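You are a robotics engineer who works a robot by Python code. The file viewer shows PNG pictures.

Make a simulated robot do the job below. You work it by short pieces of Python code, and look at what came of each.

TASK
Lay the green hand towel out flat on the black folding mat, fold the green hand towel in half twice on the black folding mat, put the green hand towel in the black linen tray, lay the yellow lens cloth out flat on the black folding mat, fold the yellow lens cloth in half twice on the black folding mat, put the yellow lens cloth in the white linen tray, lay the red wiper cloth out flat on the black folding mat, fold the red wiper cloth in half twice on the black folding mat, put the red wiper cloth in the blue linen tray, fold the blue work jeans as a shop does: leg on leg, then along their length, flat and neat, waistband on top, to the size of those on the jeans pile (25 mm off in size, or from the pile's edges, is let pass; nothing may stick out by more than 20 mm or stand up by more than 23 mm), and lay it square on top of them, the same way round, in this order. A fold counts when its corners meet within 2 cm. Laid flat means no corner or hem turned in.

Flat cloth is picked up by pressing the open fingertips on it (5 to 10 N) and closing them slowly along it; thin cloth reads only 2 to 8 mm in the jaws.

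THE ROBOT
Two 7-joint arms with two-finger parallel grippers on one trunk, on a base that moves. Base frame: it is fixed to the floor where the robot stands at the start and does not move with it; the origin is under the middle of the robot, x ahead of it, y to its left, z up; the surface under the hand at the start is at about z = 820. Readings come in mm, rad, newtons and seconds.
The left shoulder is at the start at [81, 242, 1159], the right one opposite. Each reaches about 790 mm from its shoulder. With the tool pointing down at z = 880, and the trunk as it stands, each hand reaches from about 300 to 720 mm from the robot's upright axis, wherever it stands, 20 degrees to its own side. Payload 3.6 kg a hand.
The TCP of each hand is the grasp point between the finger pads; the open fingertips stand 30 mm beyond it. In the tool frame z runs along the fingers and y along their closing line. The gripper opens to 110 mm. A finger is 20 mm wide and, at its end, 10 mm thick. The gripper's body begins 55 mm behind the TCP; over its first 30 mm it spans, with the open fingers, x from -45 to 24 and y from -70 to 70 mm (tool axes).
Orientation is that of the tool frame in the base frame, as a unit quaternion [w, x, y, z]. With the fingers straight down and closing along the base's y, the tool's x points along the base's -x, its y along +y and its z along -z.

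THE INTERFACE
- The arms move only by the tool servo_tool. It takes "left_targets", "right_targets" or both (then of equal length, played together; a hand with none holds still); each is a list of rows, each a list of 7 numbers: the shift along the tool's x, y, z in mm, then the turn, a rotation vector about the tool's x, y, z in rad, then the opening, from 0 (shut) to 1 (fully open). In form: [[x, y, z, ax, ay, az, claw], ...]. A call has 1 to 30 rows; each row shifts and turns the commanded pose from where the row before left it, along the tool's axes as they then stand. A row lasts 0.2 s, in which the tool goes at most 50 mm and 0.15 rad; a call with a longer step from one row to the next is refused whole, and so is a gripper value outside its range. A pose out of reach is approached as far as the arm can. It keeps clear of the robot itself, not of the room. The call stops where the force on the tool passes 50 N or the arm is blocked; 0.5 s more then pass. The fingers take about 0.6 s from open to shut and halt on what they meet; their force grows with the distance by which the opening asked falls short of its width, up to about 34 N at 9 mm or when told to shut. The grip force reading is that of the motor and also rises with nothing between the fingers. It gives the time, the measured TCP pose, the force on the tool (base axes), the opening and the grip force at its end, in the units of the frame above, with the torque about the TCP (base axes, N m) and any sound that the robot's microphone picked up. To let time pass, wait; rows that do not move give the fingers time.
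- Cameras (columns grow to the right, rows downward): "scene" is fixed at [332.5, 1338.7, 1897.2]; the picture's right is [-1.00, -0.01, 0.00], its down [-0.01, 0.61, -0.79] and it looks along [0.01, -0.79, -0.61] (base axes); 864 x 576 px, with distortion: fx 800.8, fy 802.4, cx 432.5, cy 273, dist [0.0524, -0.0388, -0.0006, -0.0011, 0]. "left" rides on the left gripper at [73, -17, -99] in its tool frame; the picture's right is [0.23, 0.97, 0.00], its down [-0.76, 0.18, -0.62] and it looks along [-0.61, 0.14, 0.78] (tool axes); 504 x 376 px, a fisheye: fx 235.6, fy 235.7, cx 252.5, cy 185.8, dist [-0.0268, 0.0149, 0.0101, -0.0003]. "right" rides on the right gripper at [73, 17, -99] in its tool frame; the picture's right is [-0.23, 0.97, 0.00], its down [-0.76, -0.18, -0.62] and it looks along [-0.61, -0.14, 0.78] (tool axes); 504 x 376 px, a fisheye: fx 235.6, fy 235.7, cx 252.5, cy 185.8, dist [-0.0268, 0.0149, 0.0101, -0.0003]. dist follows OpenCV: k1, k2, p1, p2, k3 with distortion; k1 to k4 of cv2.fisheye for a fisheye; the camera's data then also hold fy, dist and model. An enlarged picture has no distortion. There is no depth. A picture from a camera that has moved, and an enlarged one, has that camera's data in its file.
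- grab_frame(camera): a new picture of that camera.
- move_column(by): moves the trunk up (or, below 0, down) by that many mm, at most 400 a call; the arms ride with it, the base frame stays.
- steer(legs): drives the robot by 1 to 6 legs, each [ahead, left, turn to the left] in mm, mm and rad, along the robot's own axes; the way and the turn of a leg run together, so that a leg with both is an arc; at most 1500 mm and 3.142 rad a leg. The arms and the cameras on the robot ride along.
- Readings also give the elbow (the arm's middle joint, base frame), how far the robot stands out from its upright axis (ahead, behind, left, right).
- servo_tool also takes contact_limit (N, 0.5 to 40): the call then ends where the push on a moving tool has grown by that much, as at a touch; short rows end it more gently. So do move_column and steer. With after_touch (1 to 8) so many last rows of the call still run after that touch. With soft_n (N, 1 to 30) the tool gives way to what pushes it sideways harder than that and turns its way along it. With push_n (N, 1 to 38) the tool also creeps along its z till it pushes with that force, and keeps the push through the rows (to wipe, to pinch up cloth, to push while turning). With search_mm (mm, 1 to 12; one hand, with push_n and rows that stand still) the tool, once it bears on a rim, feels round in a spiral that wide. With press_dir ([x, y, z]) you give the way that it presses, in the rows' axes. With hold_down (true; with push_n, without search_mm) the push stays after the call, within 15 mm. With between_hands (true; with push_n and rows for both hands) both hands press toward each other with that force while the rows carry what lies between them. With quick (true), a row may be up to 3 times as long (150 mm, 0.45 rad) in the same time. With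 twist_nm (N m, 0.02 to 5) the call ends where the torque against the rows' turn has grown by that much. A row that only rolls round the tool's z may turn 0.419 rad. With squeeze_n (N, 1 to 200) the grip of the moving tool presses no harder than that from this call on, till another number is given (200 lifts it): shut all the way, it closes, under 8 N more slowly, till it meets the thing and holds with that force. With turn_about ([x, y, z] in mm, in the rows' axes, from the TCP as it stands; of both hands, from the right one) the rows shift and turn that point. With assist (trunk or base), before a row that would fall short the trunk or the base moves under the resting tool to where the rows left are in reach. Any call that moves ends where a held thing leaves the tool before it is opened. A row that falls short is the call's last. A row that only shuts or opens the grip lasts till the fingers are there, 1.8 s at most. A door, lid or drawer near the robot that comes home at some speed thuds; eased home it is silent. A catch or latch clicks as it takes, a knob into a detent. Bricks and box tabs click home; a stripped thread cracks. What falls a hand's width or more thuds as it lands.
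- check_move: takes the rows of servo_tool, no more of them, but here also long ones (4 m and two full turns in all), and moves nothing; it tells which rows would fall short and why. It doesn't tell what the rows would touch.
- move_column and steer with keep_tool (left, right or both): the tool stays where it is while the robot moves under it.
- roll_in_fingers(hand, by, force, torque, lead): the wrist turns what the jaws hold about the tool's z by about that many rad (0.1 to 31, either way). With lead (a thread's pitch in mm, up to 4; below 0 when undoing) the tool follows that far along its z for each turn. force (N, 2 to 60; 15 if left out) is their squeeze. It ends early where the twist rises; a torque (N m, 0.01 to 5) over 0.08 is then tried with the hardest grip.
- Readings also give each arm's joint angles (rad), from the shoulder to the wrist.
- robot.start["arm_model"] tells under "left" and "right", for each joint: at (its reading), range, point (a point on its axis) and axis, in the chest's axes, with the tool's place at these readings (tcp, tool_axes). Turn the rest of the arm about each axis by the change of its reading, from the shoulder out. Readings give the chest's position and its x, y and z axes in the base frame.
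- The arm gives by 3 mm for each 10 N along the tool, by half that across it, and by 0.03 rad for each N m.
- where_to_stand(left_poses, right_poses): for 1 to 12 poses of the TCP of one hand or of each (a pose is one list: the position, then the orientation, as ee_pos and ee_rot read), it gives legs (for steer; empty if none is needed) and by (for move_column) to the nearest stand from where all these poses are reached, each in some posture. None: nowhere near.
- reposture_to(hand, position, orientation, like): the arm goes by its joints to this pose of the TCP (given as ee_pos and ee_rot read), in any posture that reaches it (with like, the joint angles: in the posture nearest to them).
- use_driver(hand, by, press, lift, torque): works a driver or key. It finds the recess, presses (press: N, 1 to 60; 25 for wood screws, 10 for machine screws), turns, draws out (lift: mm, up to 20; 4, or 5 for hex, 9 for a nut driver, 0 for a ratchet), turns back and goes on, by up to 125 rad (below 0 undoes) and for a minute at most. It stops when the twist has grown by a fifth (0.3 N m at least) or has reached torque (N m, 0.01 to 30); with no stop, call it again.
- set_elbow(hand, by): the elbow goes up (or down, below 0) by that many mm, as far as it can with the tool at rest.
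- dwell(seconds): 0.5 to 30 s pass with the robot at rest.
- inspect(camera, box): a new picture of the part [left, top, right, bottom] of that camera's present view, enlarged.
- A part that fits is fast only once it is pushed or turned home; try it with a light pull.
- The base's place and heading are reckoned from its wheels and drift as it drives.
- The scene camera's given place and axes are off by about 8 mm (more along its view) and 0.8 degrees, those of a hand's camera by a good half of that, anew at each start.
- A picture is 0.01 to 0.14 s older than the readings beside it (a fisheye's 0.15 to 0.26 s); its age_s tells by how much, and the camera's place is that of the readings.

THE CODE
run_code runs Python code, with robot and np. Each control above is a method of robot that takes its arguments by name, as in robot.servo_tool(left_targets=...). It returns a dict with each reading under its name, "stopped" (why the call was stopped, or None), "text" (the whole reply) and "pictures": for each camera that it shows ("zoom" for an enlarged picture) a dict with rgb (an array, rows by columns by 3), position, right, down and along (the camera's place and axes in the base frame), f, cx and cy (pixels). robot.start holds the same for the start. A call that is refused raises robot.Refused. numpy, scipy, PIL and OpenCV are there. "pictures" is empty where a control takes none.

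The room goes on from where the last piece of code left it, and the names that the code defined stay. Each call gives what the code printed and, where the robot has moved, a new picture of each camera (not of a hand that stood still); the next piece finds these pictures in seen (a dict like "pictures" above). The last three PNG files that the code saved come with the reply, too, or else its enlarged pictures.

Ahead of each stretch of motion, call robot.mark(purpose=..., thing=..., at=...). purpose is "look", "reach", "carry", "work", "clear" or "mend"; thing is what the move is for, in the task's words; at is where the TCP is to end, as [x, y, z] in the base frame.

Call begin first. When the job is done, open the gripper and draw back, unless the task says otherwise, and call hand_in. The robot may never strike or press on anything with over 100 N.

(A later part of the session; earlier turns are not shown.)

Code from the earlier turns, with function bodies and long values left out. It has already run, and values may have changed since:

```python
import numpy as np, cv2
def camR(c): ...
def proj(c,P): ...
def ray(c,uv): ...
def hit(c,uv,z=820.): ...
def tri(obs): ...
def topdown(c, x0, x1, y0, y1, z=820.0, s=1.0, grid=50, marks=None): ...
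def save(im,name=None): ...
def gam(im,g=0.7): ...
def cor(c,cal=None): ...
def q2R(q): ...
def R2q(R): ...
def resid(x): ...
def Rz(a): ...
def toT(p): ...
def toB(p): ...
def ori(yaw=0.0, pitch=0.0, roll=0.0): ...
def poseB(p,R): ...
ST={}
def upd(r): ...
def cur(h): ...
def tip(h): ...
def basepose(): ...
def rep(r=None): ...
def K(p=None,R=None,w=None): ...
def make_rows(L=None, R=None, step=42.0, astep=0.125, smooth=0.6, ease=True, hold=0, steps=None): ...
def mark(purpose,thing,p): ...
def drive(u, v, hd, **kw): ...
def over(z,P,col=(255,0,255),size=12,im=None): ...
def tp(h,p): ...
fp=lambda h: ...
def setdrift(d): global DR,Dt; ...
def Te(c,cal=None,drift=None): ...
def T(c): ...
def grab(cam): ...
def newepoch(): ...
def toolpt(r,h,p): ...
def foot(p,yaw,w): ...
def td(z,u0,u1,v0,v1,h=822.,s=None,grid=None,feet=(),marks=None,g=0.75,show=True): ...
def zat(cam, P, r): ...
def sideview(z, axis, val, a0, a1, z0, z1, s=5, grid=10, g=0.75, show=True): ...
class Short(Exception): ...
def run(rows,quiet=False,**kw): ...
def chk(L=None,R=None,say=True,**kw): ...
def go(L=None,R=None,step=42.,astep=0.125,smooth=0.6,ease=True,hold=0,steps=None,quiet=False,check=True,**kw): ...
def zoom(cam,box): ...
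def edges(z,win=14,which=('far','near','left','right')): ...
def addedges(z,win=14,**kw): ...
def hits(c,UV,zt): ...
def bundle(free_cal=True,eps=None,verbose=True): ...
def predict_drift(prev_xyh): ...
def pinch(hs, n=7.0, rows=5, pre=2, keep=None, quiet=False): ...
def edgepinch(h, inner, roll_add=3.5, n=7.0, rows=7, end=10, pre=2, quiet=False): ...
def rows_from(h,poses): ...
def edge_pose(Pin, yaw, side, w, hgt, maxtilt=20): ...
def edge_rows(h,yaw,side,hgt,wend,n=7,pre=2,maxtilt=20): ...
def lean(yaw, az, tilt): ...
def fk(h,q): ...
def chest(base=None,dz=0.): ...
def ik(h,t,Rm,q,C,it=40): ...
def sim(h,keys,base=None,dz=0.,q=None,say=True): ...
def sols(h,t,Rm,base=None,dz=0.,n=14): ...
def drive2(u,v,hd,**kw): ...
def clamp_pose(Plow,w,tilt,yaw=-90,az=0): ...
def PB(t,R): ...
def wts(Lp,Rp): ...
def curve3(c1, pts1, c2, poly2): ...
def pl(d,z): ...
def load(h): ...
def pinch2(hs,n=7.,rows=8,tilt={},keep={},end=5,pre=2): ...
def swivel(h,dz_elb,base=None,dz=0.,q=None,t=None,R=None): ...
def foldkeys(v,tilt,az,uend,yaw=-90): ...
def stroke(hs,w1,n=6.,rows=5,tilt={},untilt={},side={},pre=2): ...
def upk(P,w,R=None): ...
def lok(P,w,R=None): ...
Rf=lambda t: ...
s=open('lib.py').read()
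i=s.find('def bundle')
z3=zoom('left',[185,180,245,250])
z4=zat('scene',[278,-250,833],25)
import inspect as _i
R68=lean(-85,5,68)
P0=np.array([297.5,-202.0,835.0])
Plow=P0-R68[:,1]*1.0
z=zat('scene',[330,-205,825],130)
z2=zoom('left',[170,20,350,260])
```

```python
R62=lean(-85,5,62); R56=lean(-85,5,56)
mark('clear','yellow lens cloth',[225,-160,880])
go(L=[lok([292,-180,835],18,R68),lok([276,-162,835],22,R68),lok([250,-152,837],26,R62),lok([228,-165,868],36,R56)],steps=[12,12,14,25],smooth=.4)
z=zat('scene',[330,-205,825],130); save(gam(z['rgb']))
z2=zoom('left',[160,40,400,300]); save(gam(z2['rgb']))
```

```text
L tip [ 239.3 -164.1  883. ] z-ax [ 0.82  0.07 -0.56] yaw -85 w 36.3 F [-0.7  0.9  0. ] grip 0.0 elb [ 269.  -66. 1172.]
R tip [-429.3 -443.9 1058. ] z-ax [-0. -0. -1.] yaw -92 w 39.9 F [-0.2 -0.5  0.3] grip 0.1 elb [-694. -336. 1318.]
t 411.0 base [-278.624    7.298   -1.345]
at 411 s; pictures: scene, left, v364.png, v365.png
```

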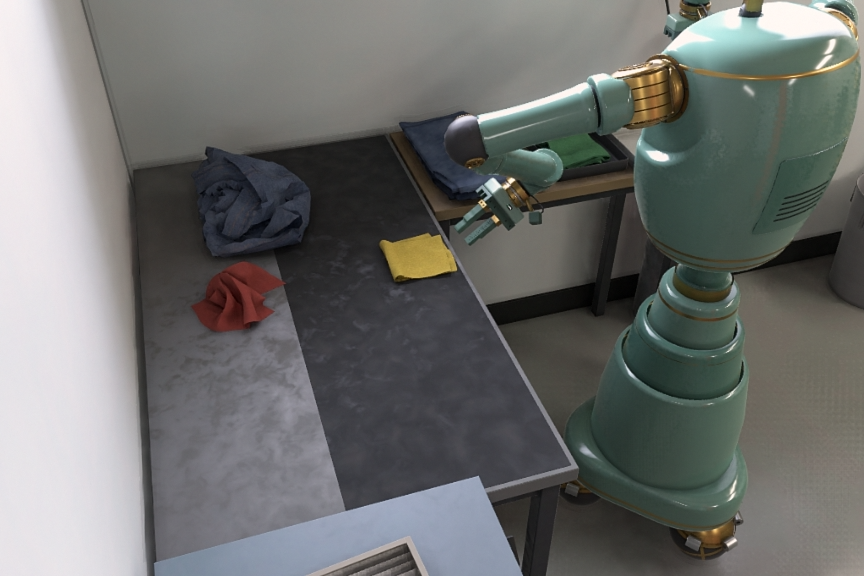

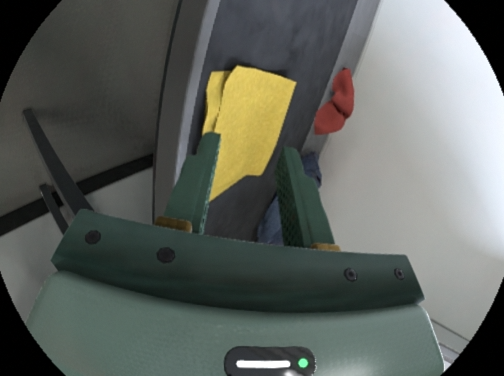

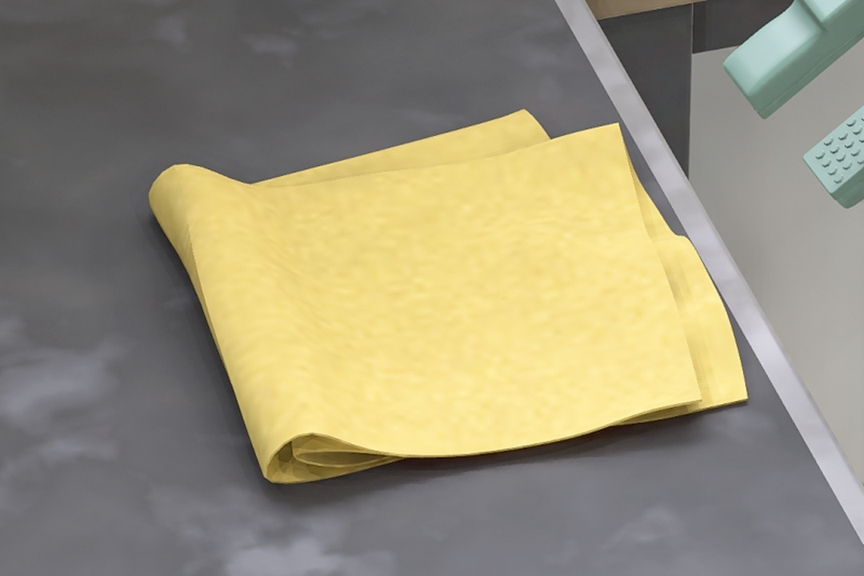

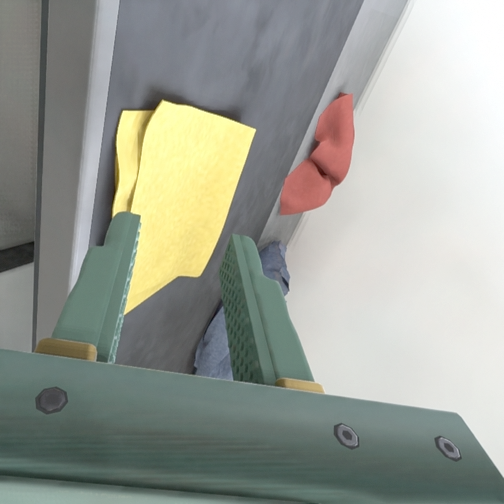

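```python
for n,uv,zz in [('L3',(747,400),826),('L4',(701,401),829),('upper crease',(620,124),828),('lower crease',(525,110),825),('fold far',(150,195),830),('fold left',(265,470),828),('L3 bump',(685,238),830)]:
    print(n,hit(T(z),uv,zz).round(1))
print(tri([(T(z),(747,400)),(T(z2),(122,111))]),tri([(T(z),(701,401)),(T(z2),(163,100))]))
z4=zat('scene',[275,-140,825],45); save(gam(z4['rgb'],0.8))
td(z,235,430,-300,-100,h=827,grid=10)
```

```text
L3 [ 265.5 -122.   826. ]
L4 [ 279.3 -121.8  829. ]
upper crease [ 258.6 -256.1  828. ]
lower crease [ 282.  -275.3  825. ]
fold far [ 401.4 -260.5  830. ]
fold left [ 403.5 -129.7  828. ]
L3 bump [ 259.4 -194.1  830. ]
(array([ 262.7227, -130.2576,  819.6177]), [0.47019151622020106, 0.47019151622045335]) (array([ 279.7107, -121.2315,  829.9399]), [0.3996310312649968, 0.3996310312651083])
at 411 s; pictures: v366.png, v367.png
```

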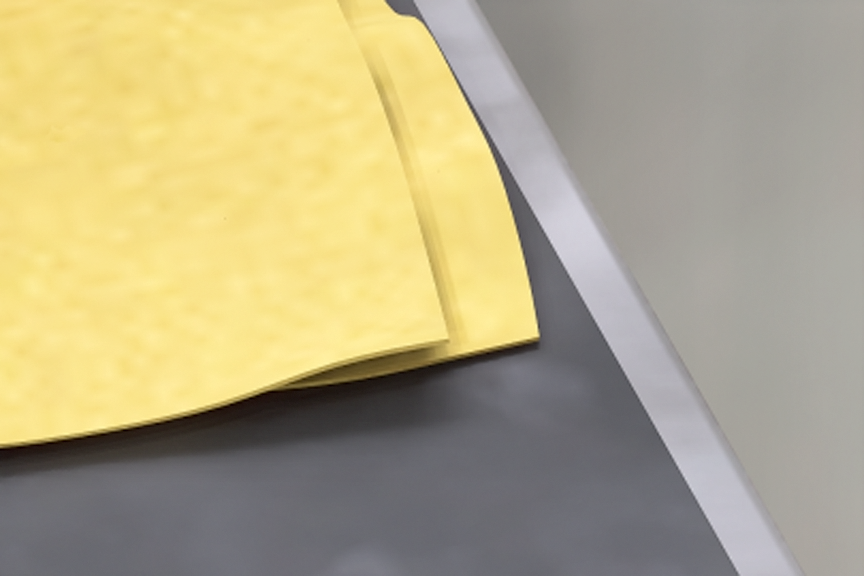

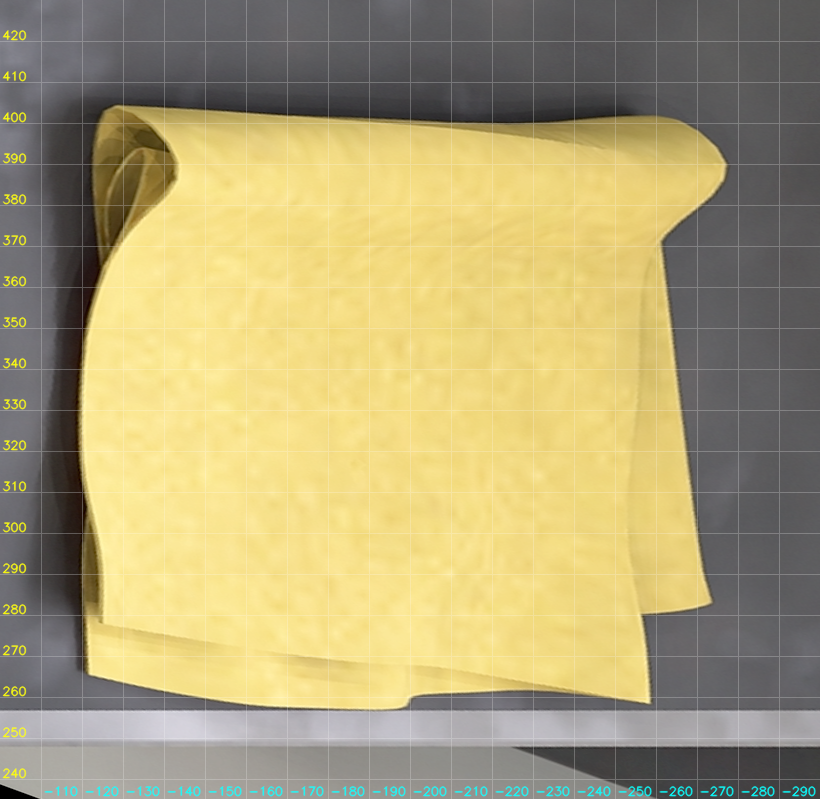

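```python
Ra=lean(-97,-7,30)
def cpt(C,R,w=0): 
    y=R[:,1]*np.sign(R[2,1]); return K(np.array(C,float)+y*(10+w/2),R,w)
C0=np.array([265.,-244,824.5])
mark('mend','yellow lens cloth',C0)
go(L=[K([255,-215,885],lean(-92,-2,42),10),cpt(C0+[0,0,12],Ra)],steps=[35,22])
z=zat('scene',[275,-250,828],50); save(gam(z['rgb']))
z2=zoom('left',[190,80,330,260]); save(gam(z2['rgb']))
td(z2,235,330,-300,-180,h=825,grid=10,marks=[C0])
```

```text
L tip [ 272.9 -244.9  840.3] z-ax [ 0.5  -0.06 -0.87] yaw -97 w 0.0 F [ 0.3 -0.3 -0.2] grip 26.1 elb [ 281.  -26. 1197.]
R tip [-429.3 -444.  1058. ] z-ax [-0. -0. -1.] yaw -92 w 39.9 F [0.7 0.7 0.4] grip 0.0 elb [-694. -336. 1318.]
t 412.6 base [-278.624    7.298   -1.345]
at 413 s; pictures: scene, left, v368.png, v369.png, v370.png
```

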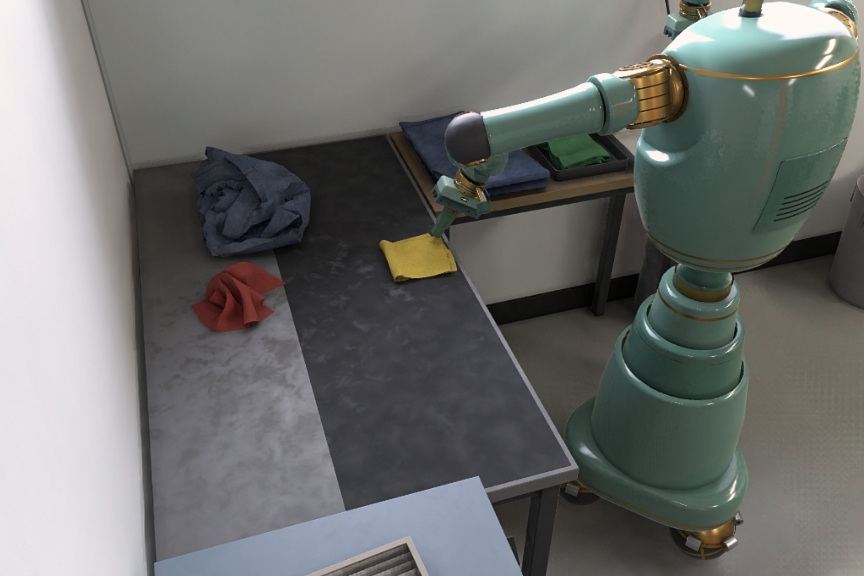

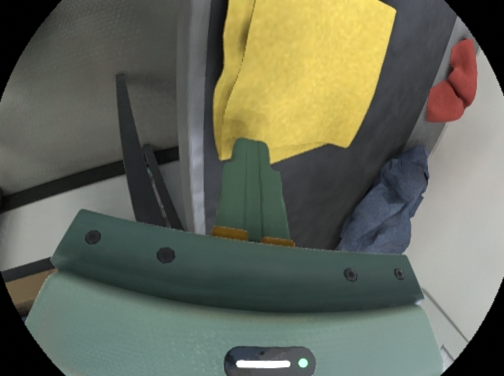

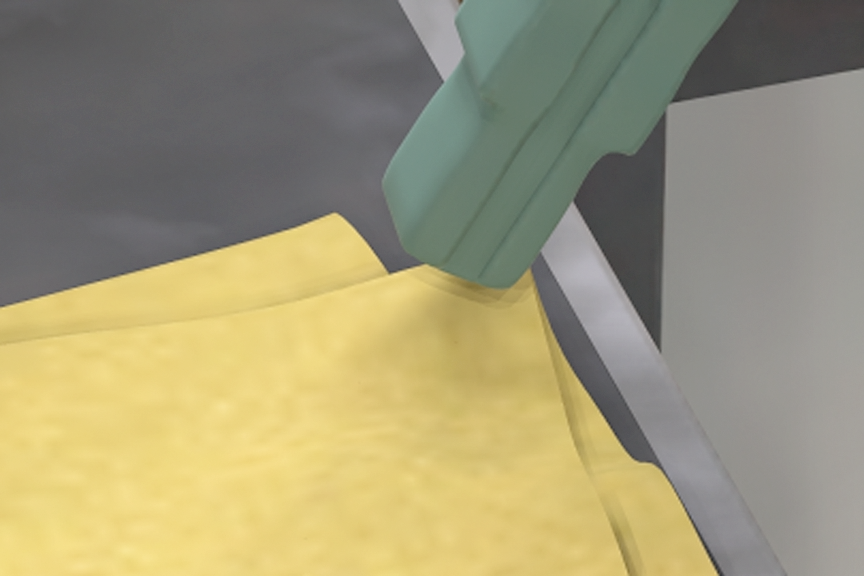

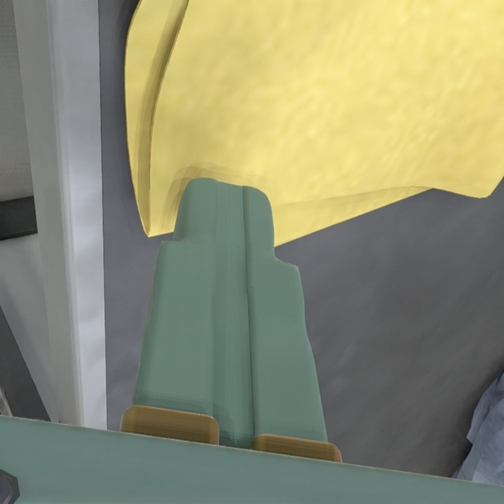

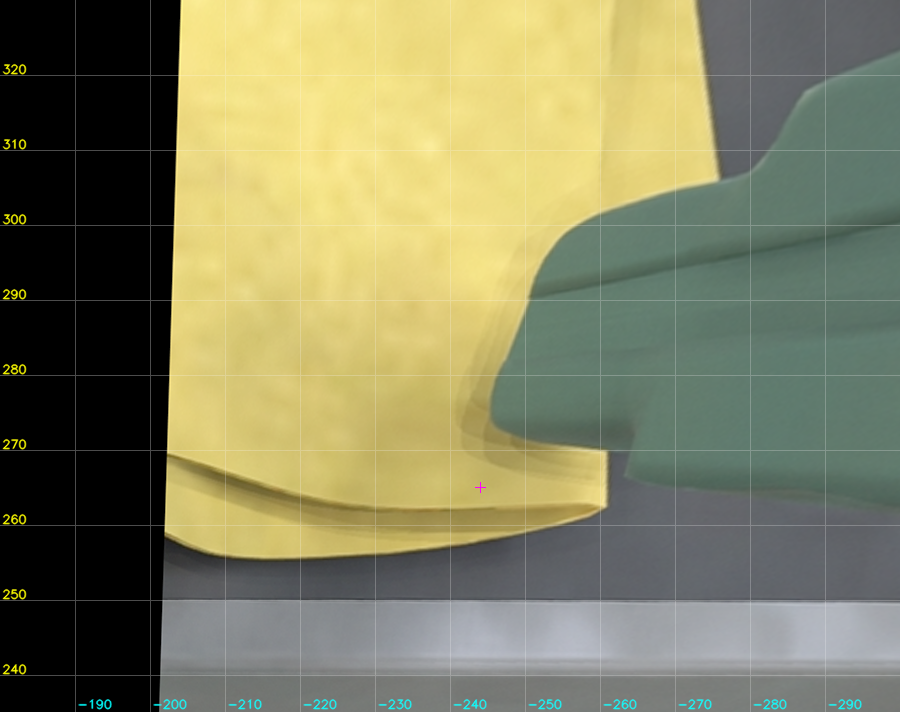

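```python
C0=np.array([265.5,-245,826])
mark('mend','yellow lens cloth',[277,-265,825])
go(L=[cpt(C0,Ra)],step=10,ease=False,quiet=True)
pd=[float(x) for x in Ra.T@np.array([0,0,-1.])]
r=run({'left_targets':[[0,0,0,0,0,0,0]]*3},push_n=3,press_dir=pd)
load('left')
z=zat('scene',[300,-230,828],100); save(gam(z['rgb']))
```

```text
L tip [ 275.  -245.6  829.1] z-ax [ 0.5  -0.06 -0.87] yaw -97 w 0.0 F [0.2 0.2 0.7] grip 26.9 elb [ 278.  -27. 1193.]
R tip [-429.3 -443.9 1058. ] z-ax [-0. -0. -1.] yaw -92 w 39.9 F [-0.4 -0.3  0.4] grip 0.1 elb [-694. -336. 1318.]
t 414.0 base [-278.624    7.298   -1.345]
left Fz 0.7 torque [ 0.006  0.043 -0.023] centre of load along +y -54 mm y-axis [ 0.859 -0.101  0.502]
at 414 s; pictures: scene, left, v371.png
```

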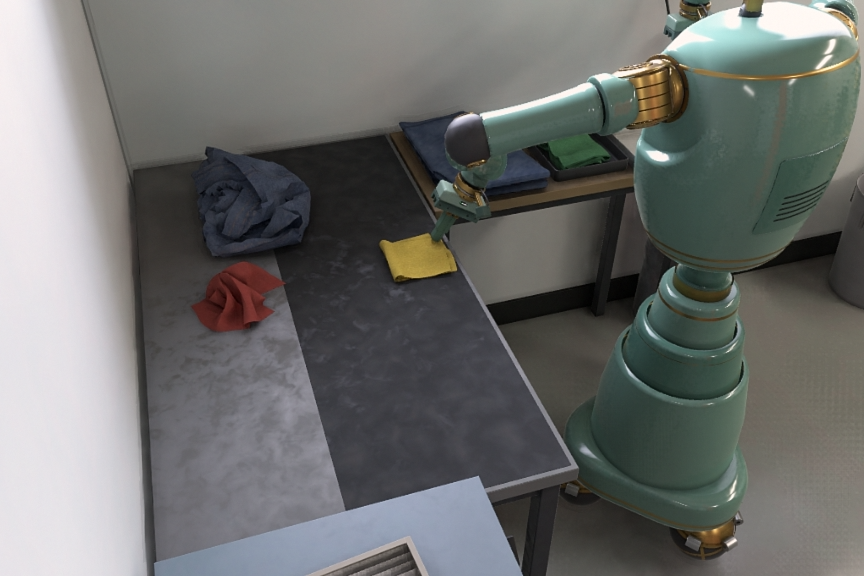

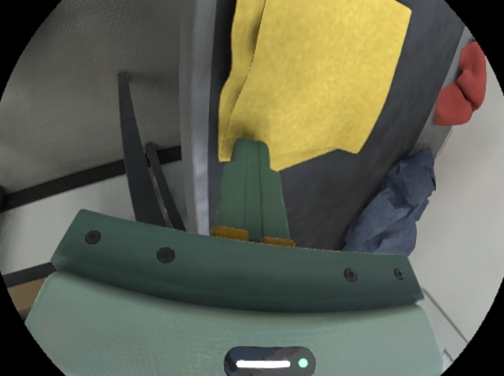

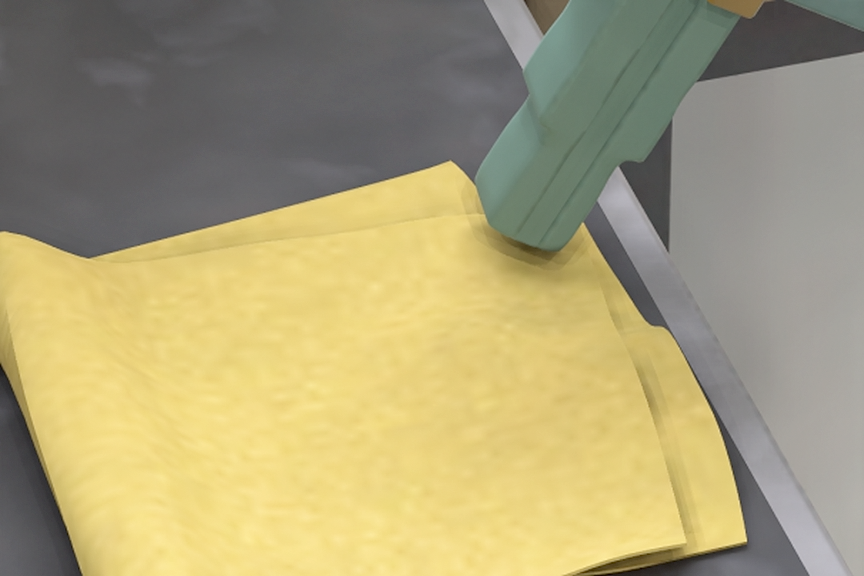

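```python
t0=tip('left'); Rc=cur('left')[1]
poses=[(t0,Rc,0)]*2+[(t0+np.array([11,-19,0])*s,Rz(np.radians(8*s))@Rc,0) for s in np.arange(1,7)/6]
rows=rows_from('left',poses)
r=run({'left_targets':rows},push_n=3,press_dir=pd)
z=zat('scene',[330,-205,825],130); save(gam(z['rgb']))
td(z,235,430,-300,-100,h=827,grid=10)
```

```text
L tip [ 285.3 -265.1  826.9] z-ax [ 0.5   0.01 -0.87] yaw -89 w 0.0 F [-0.2  0.7  1.2] grip 26.8 elb [ 273.  -56. 1186.]
R tip [-429.3 -443.9 1058. ] z-ax [-0. -0. -1.] yaw -92 w 39.9 F [ 0.1  0.7 -0.1] grip 0.0 elb [-694. -336. 1318.]
t 416.0 base [-278.624    7.298   -1.345]
at 416 s; pictures: scene, left, v372.png, v373.png
```

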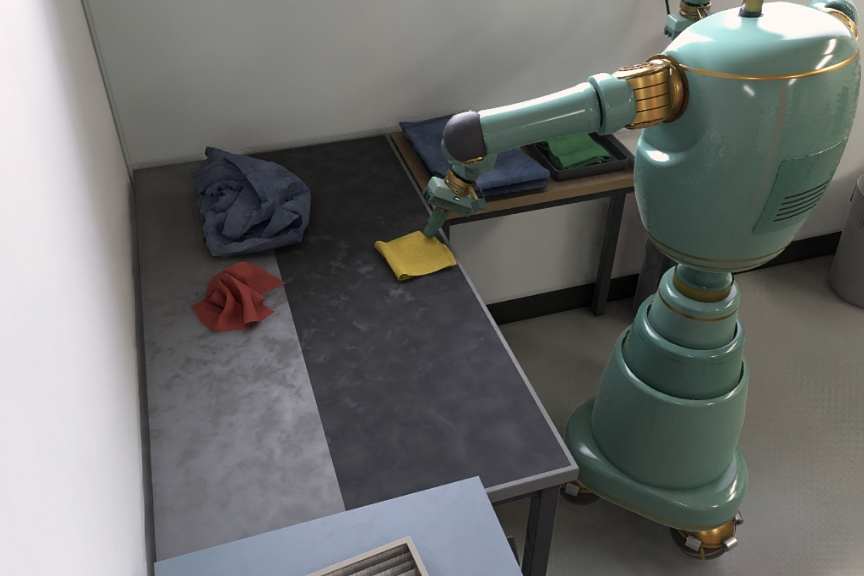

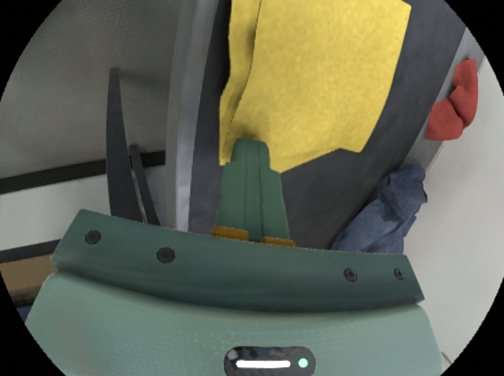

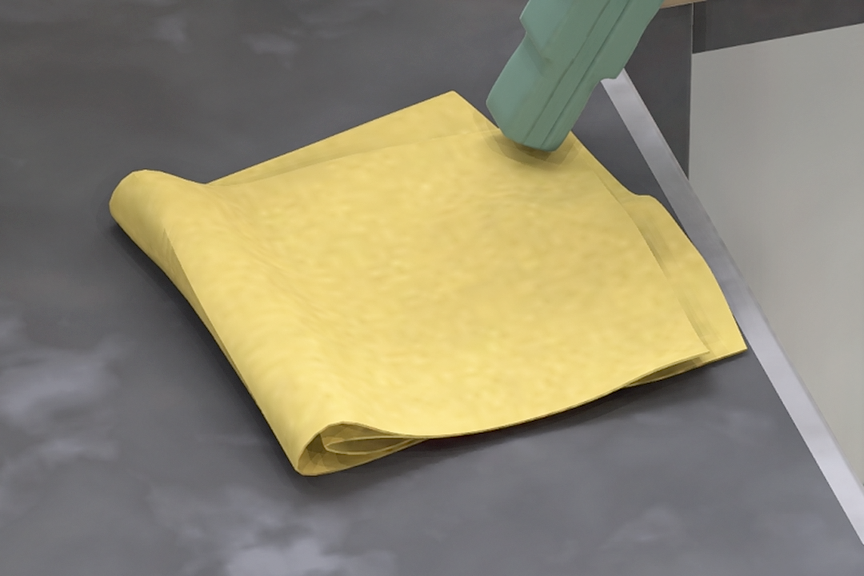

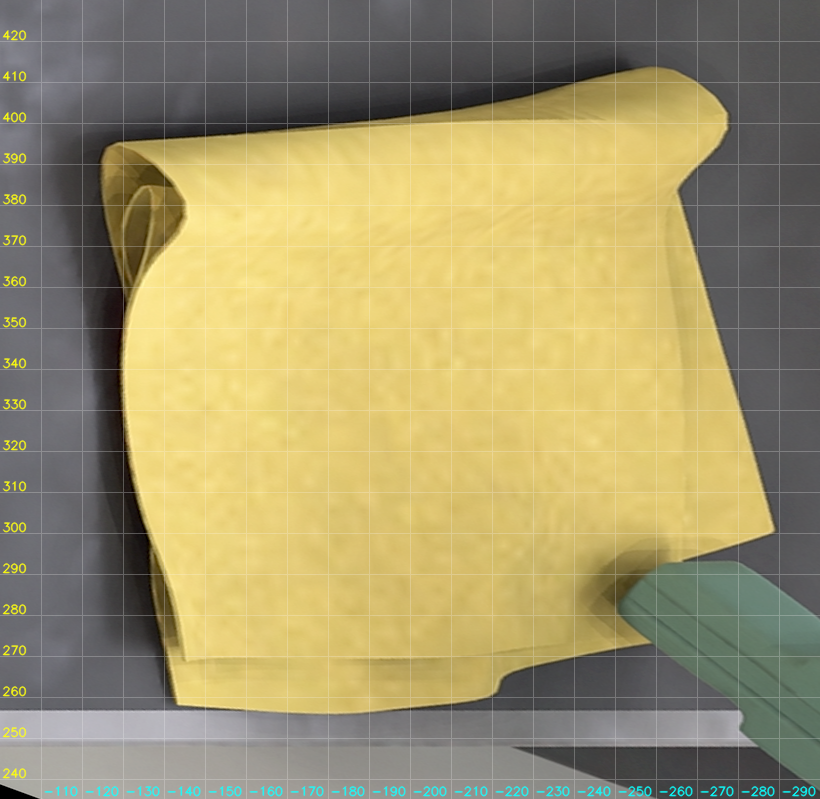

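```python
Pc=np.array([330.,-212,829]); Rp=ori(-82)
mark('mend','yellow lens cloth',Pc)
t0=tip('left')
go(L=[K(t0+[0,0,22],None,8),K(Pc+[-8,-10,24],lean(-84,0,8),46),K(Pc+[0,0,2],Rp,46)],steps=[18,28,16])
r=run({'left_targets':[[0,0,0,0,0,0,46/110]]*3},push_n=4)
load('left')
z=zat('scene',[330,-205,825],130); save(gam(z['rgb']))
td(z,235,430,-300,-100,h=826,grid=10)
zl=zoom('left',[120,0,400,280]); td(zl,235,430,-310,-100,h=826,grid=10)
```

```text
L tip [ 330.5 -212.7  830.1] z-ax [ 0.  0. -1.] yaw -82 w 46.1 F [ 0.4 -0.8  0.6] grip 0.0 elb [ 285.   19. 1218.]
R tip [-429.3 -443.9 1058. ] z-ax [-0. -0. -1.] yaw -92 w 39.9 F [ 0.4 -0.7  0.2] grip 0.0 elb [-694. -336. 1318.]
t 417.9 base [-278.624    7.298   -1.345]
L tip [ 330.3 -211.9  827.5] z-ax [-0.  0. -1.] yaw -82 w 46.1 F [ 0.2  1.  -0.1] grip 0.1 elb [ 285.   17. 1218.]
R tip [-429.3 -443.9 1058. ] z-ax [-0. -0. -1.] yaw -92 w 39.9 F [ 1.2 -0.6  0.4] grip 0.0 elb [-694. -336. 1318.]
t 418.8 base [-278.624    7.298   -1.345]
left Fz -0.1 torque [-0.038 -0.023  0.01 ] centre of load along +y 35 mm y-axis [ 0.991  0.135 -0.   ]
at 419 s; pictures: scene, left, v374.png, v375.png, v376.png
```

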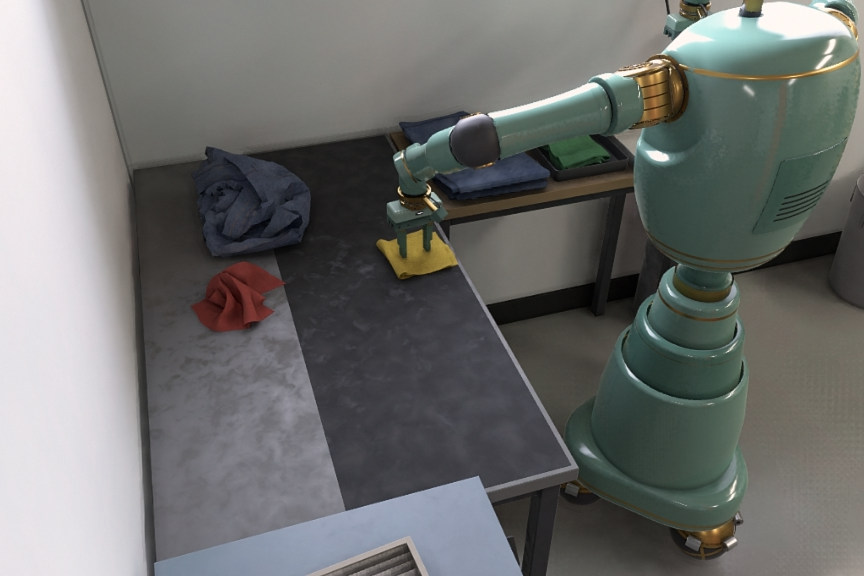

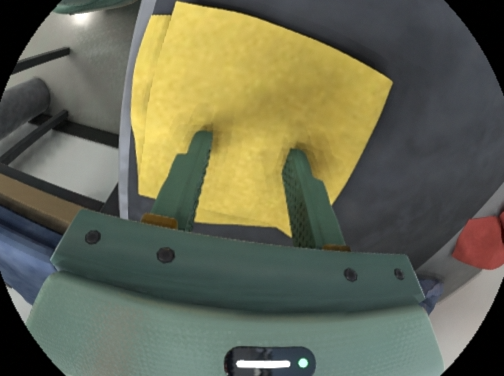

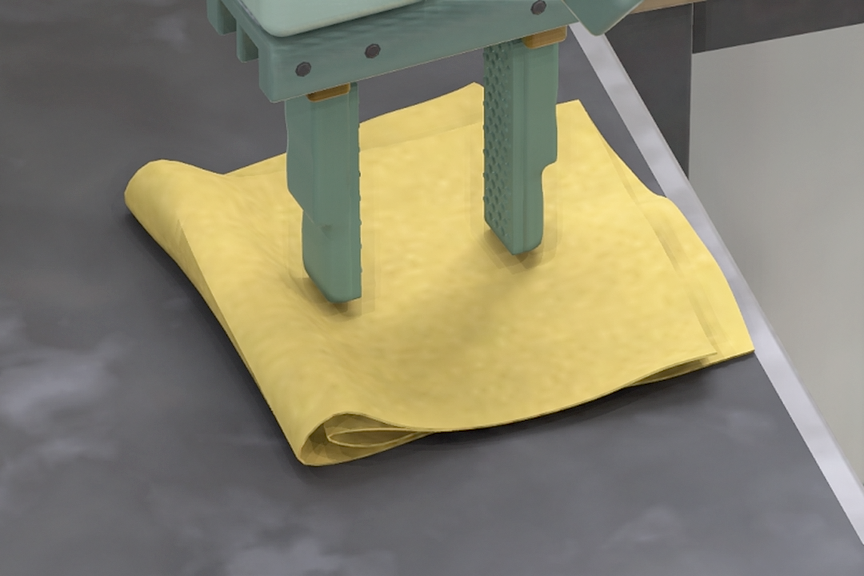

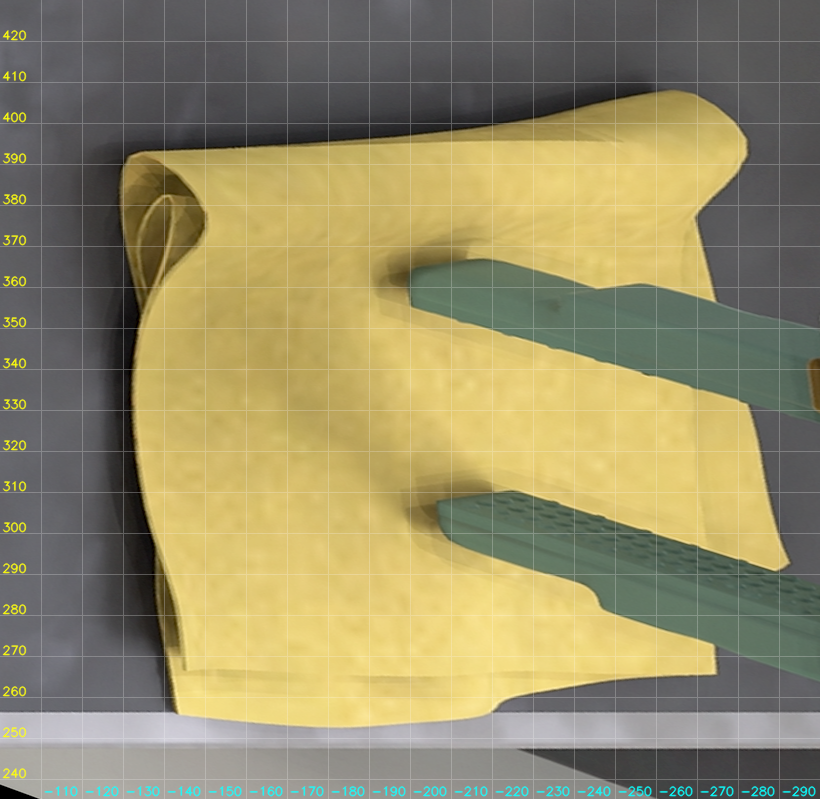

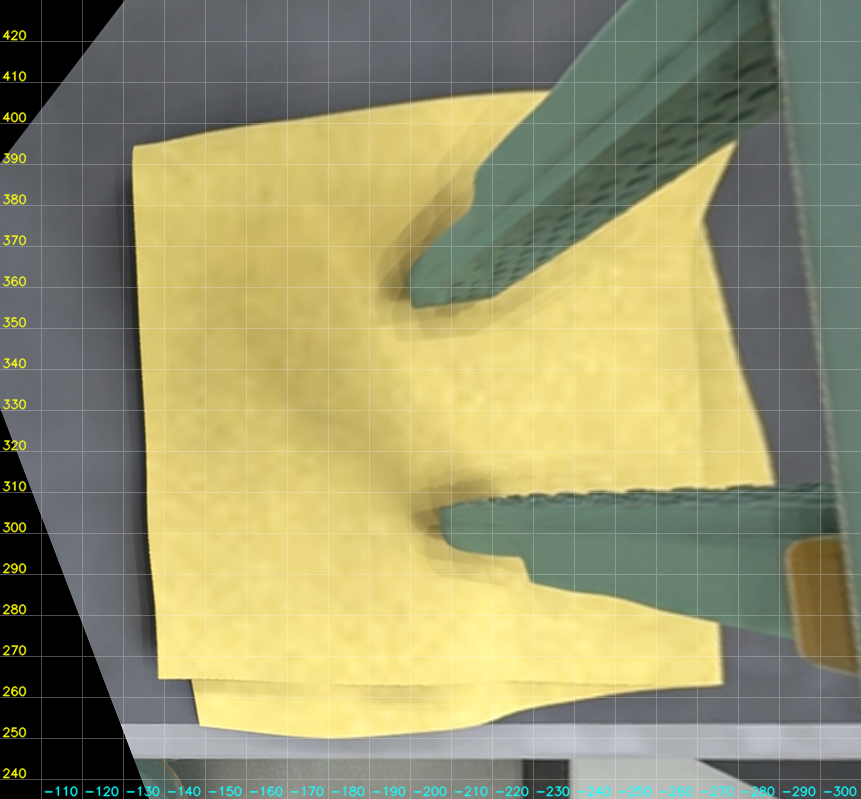

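```python
t0=tip('left'); Rc=cur('left')[1]
mark('mend','yellow lens cloth',t0+[-22,0,0])
poses=[(t0,Rc,46)]*3+[(t0+np.array([-22,0,0])*s,Rz(np.radians(-16*s))@Rc,46) for s in np.arange(1,7)/6]
r=run({'left_targets':rows_from('left',poses)},push_n=4)
z=zat('scene',[310,-205,825],130); save(gam(z['rgb']))
td(z,210,410,-300,-100,h=826,grid=10)
zl=zoom('left',[100,0,380,280]); td(zl,210,410,-310,-100,h=826,grid=10)
```

```text
L tip [ 308.9 -212.3  823.6] z-ax [ 0.  0. -1.] yaw -98 w 45.8 F [ 0.2 -0.1  3.7] grip 0.1 elb [ 285.   16. 1213.]
R tip [-429.5 -443.8 1058. ] z-ax [-0. -0. -1.] yaw -92 w 39.9 F [-0.1  0.9  1. ] grip 0.1 elb [-694. -336. 1318.]
t 421.1 base [-278.624    7.298   -1.345]
at 421 s; pictures: scene, left, v377.png, v378.png, v379.png
```

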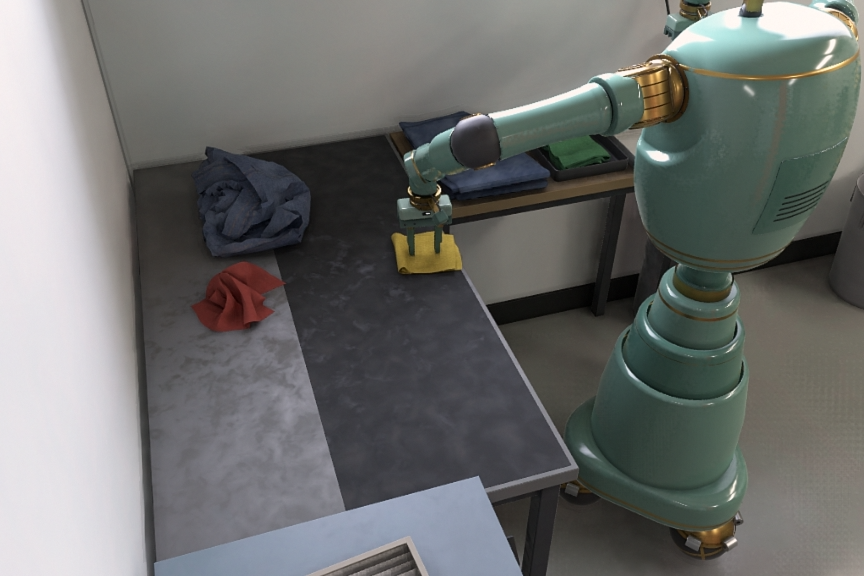

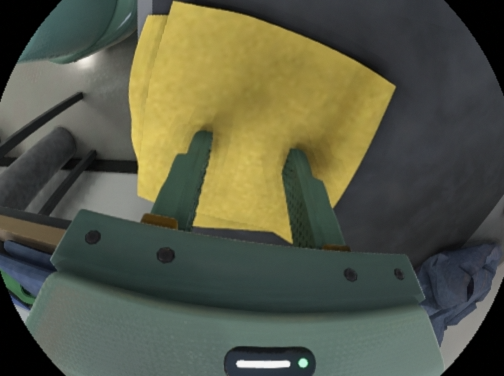

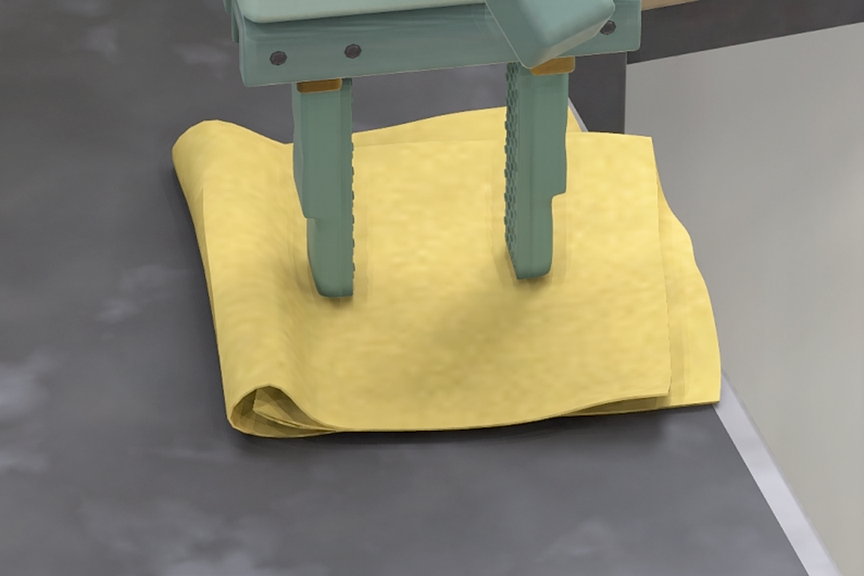

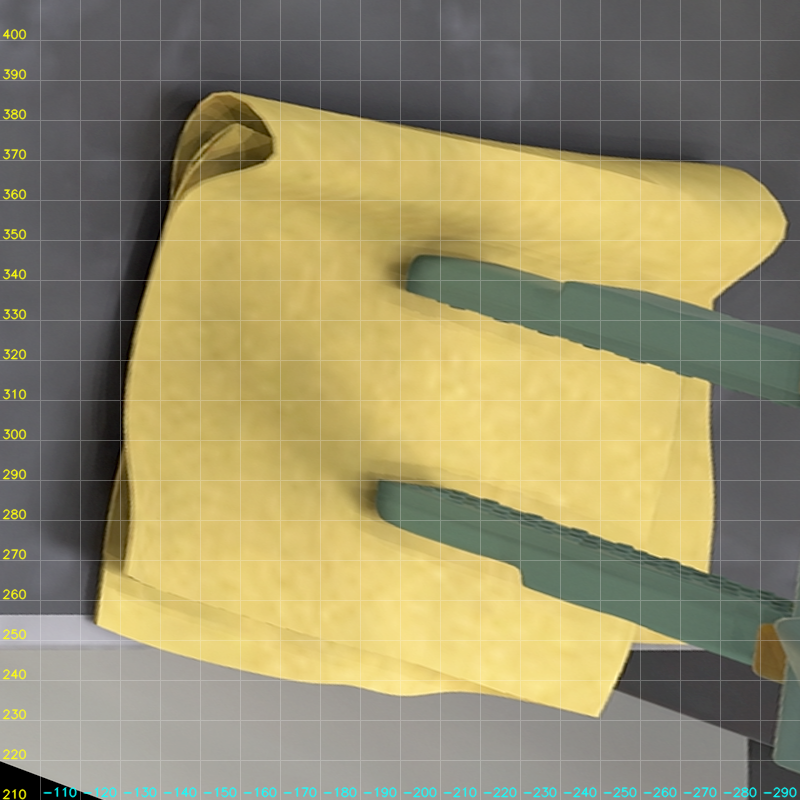

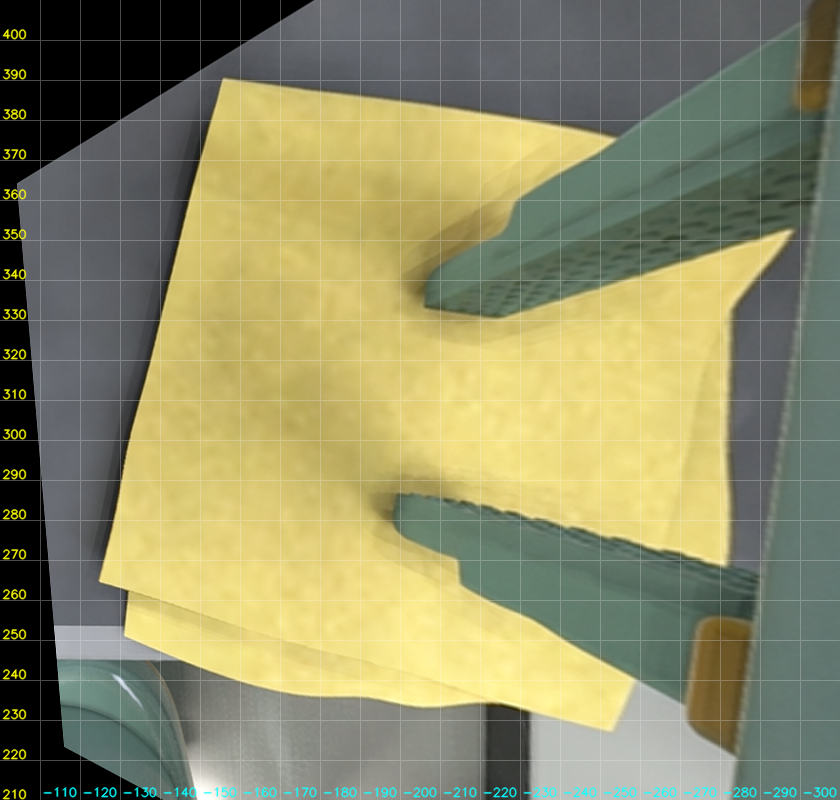

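```python
R62=lean(-93,-3,62)
mark('mend','yellow lens cloth',[240,-238,815])
t0=tip('left')
keys=[K(t0+[0,0,25],None,46),K([250,-228,880],lean(-95,-3,30),40),upk([222,-238,862],36,lean(-93,-3,56)),upk([226,-238,838],36,R62),upk([243,-238,835],36,R62)]
sim('left',keys)
go(L=keys,steps=[22,35,30,18,12],smooth=.4)
z=zat('scene',[250,-235,825],60); save(gam(z['rgb']))
zl=zoom('left',[170,60,340,240]); save(gam(zl['rgb'])); td(zl,200,300,-300,-170,h=824,grid=10)
```

```text
[ 309. -212.  849.] err 0 [ 1.25  1.49 -1.73  1.7   1.78 -1.19  0.2 ] elbow [ 285.   30. 1225.] wrist [ 309. -212. 1069.]
[ 250. -228.  880.] err 0 [ 1.25  1.35 -1.78  2.16  1.26 -1.77  1.27] elbow [ 283.  -10. 1206.] wrist [ 140. -222. 1071.]
[ 212. -237.  847.] err 0 [ 1.1   0.93 -1.93  2.02  1.4  -2.53  2.12] elbow [ 239. -107. 1129.] wrist [  30. -228.  970.]
[ 218. -238.  822.] err 0 [ 1.04  0.84 -1.97  1.87  1.38 -2.58  2.21] elbow [ 222. -120. 1107.] wrist [  24. -227.  925.]
[ 235. -238.  819.] err 0 [ 1.04  0.87 -1.98  1.85  1.28 -2.47  2.11] elbow [ 228. -113. 1111.] wrist [  41. -227.  922.]
L tip [ 234.1 -237.6  816.3] z-ax [ 0.88 -0.04 -0.47] yaw -93 w 36.6 F [-0.1 -0.5 -0.1] grip 0.1 elb [ 226. -111. 1108.]
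R tip [-429.4 -443.9 1057.9] z-ax [-0. -0. -1.] yaw -92 w 39.9 F [ 0.8 -1.  -0.1] grip 0.1 elb [-694. -336. 1318.]
t 424.1 base [-278.624    7.298   -1.345]
at 424 s; pictures: scene, left, v380.png, v381.png, v382.png
```

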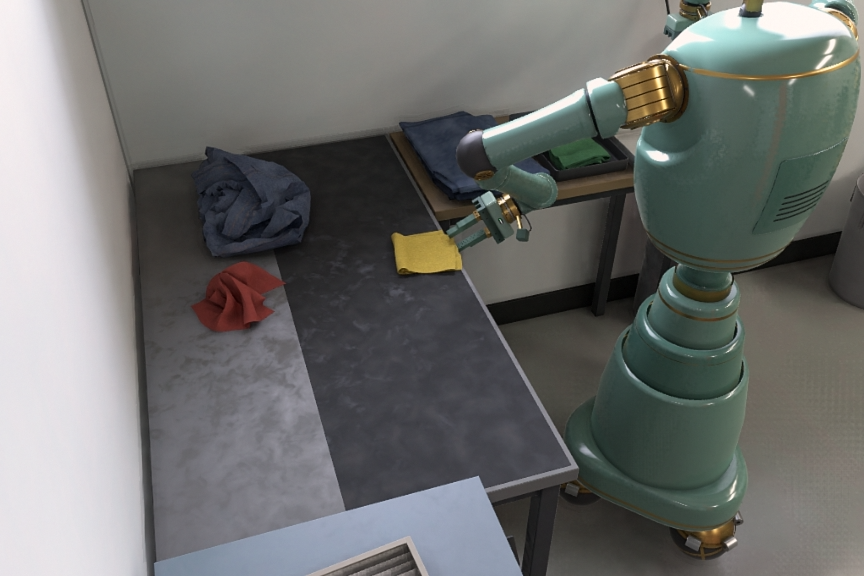

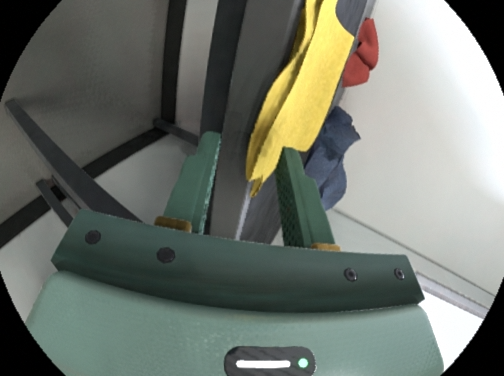

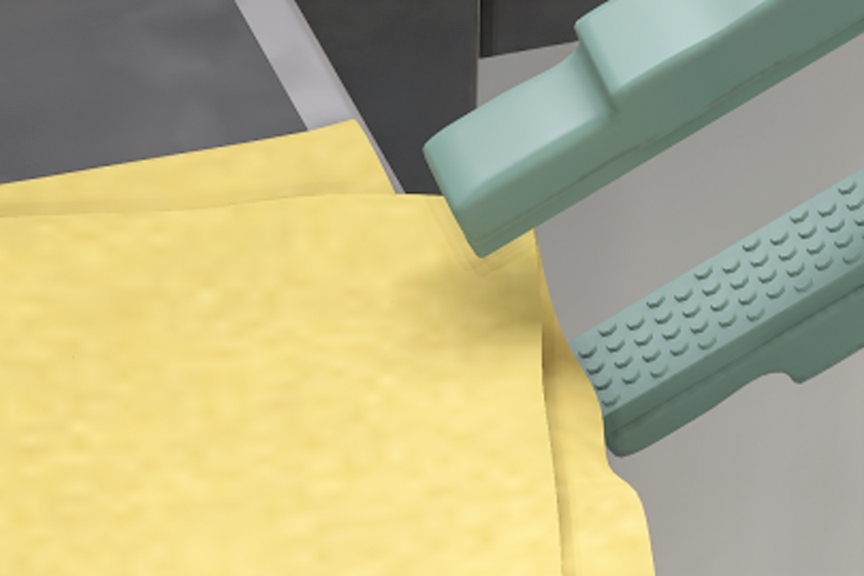

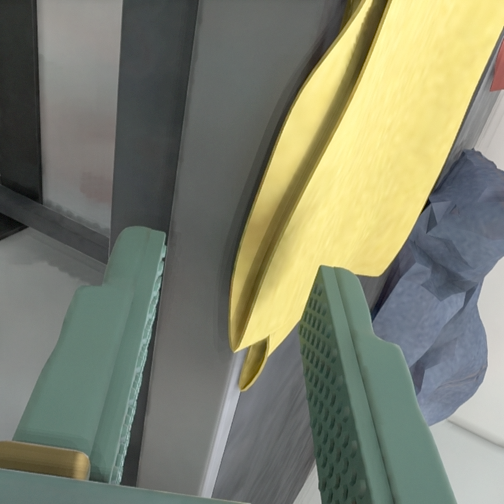

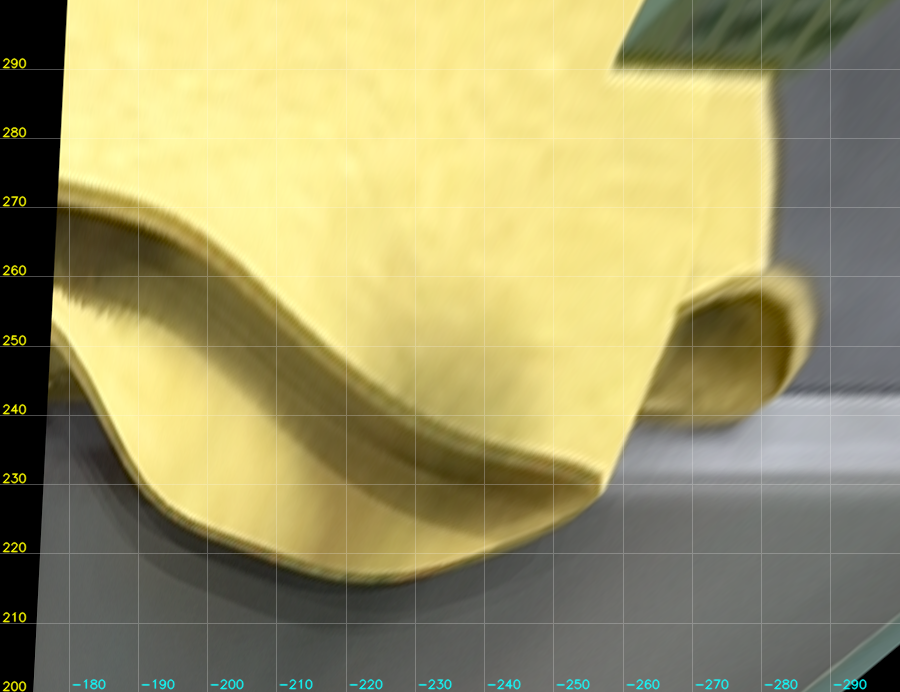

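```python
Rc=cur('left')[1]; t=tip('left')
up=t+Rc[:,1]*ST['left_width']/2; lo=t-Rc[:,1]*ST['left_width']/2
print('upper',up.round(1),'lower',lo.round(1))
print('pred',proj(T(z),up+10*Rc[:,0]),proj(T(zl),up+10*Rc[:,0]),proj(T(z),lo+10*Rc[:,0]),proj(T(zl),lo+10*Rc[:,0]))
print('finger',tri([(T(z),(481,258)),(T(zl),(321,266))]))
print('corner',tri([(T(z),(531,205)),(T(zl),(236,351))]))
print('lower corner',tri([(T(z),(356,120)),(T(zl),(245,388))]), hit(T(z),(356,120),825))
print('table edge', hit(T(z),(360,125),820), hit(T(z),(404,192),820),'mat edge',hit(T(z),(310,128),821))
```

```text
upper [ 242.7 -238.1  832.4] lower [ 225.5 -237.1  800.1]
pred [494.1779 259.6804] [313.8878 249.4459] [599.7869 417.2748] [164.7785 218.314 ]
finger (array([ 244.429 , -230.8246,  833.6152]), [2.0145109768951555, 2.0145109768952127])
corner (array([ 228.0649, -254.4044,  823.4544]), [1.8184557912181034, 1.818455791217926])
lower corner (array([ 246.3523, -282.8462,  823.2373]), [1.3454440180772549, 1.345444018077244]) [ 248.0137 -278.3104  825.    ]
table edge [ 245.5416 -283.5815  820.    ] [ 244.7321 -264.9264  820.    ] mat edge [ 253.5275 -283.7584  821.    ]
at 424 s; pictures: none, as the robot has not moved
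```

```python
mark('mend','yellow lens cloth',[249,-239,834])
go(L=[upk([246.5,-239,833],36,R62),upk([246.5,-239,833],9,R62),upk([250,-239,835],3,R62),upk([250,-239,835],0,R62)],steps=[6,5,4,4],smooth=0,ease=False,hold=2)
z=zat('scene',[270,-225,825],80); save(gam(z['rgb']))
zl=zoom('left',[170,60,340,240]); save(gam(zl['rgb']))
```

```text
L tip [ 249.5 -239.   835.8] z-ax [ 0.88 -0.05 -0.46] yaw -93 w 2.1 F [ 0.4  0.8 -0.8] grip 33.8 elb [ 241. -104. 1127.]
R tip [-429.3 -444.  1057.9] z-ax [-0. -0. -1.] yaw -92 w 39.9 F [-0.2  0.2  0.3] grip 0.0 elb [-694. -336. 1318.]
t 425.8 base [-278.624    7.298   -1.345]
at 426 s; pictures: scene, left, v383.png, v384.png
```

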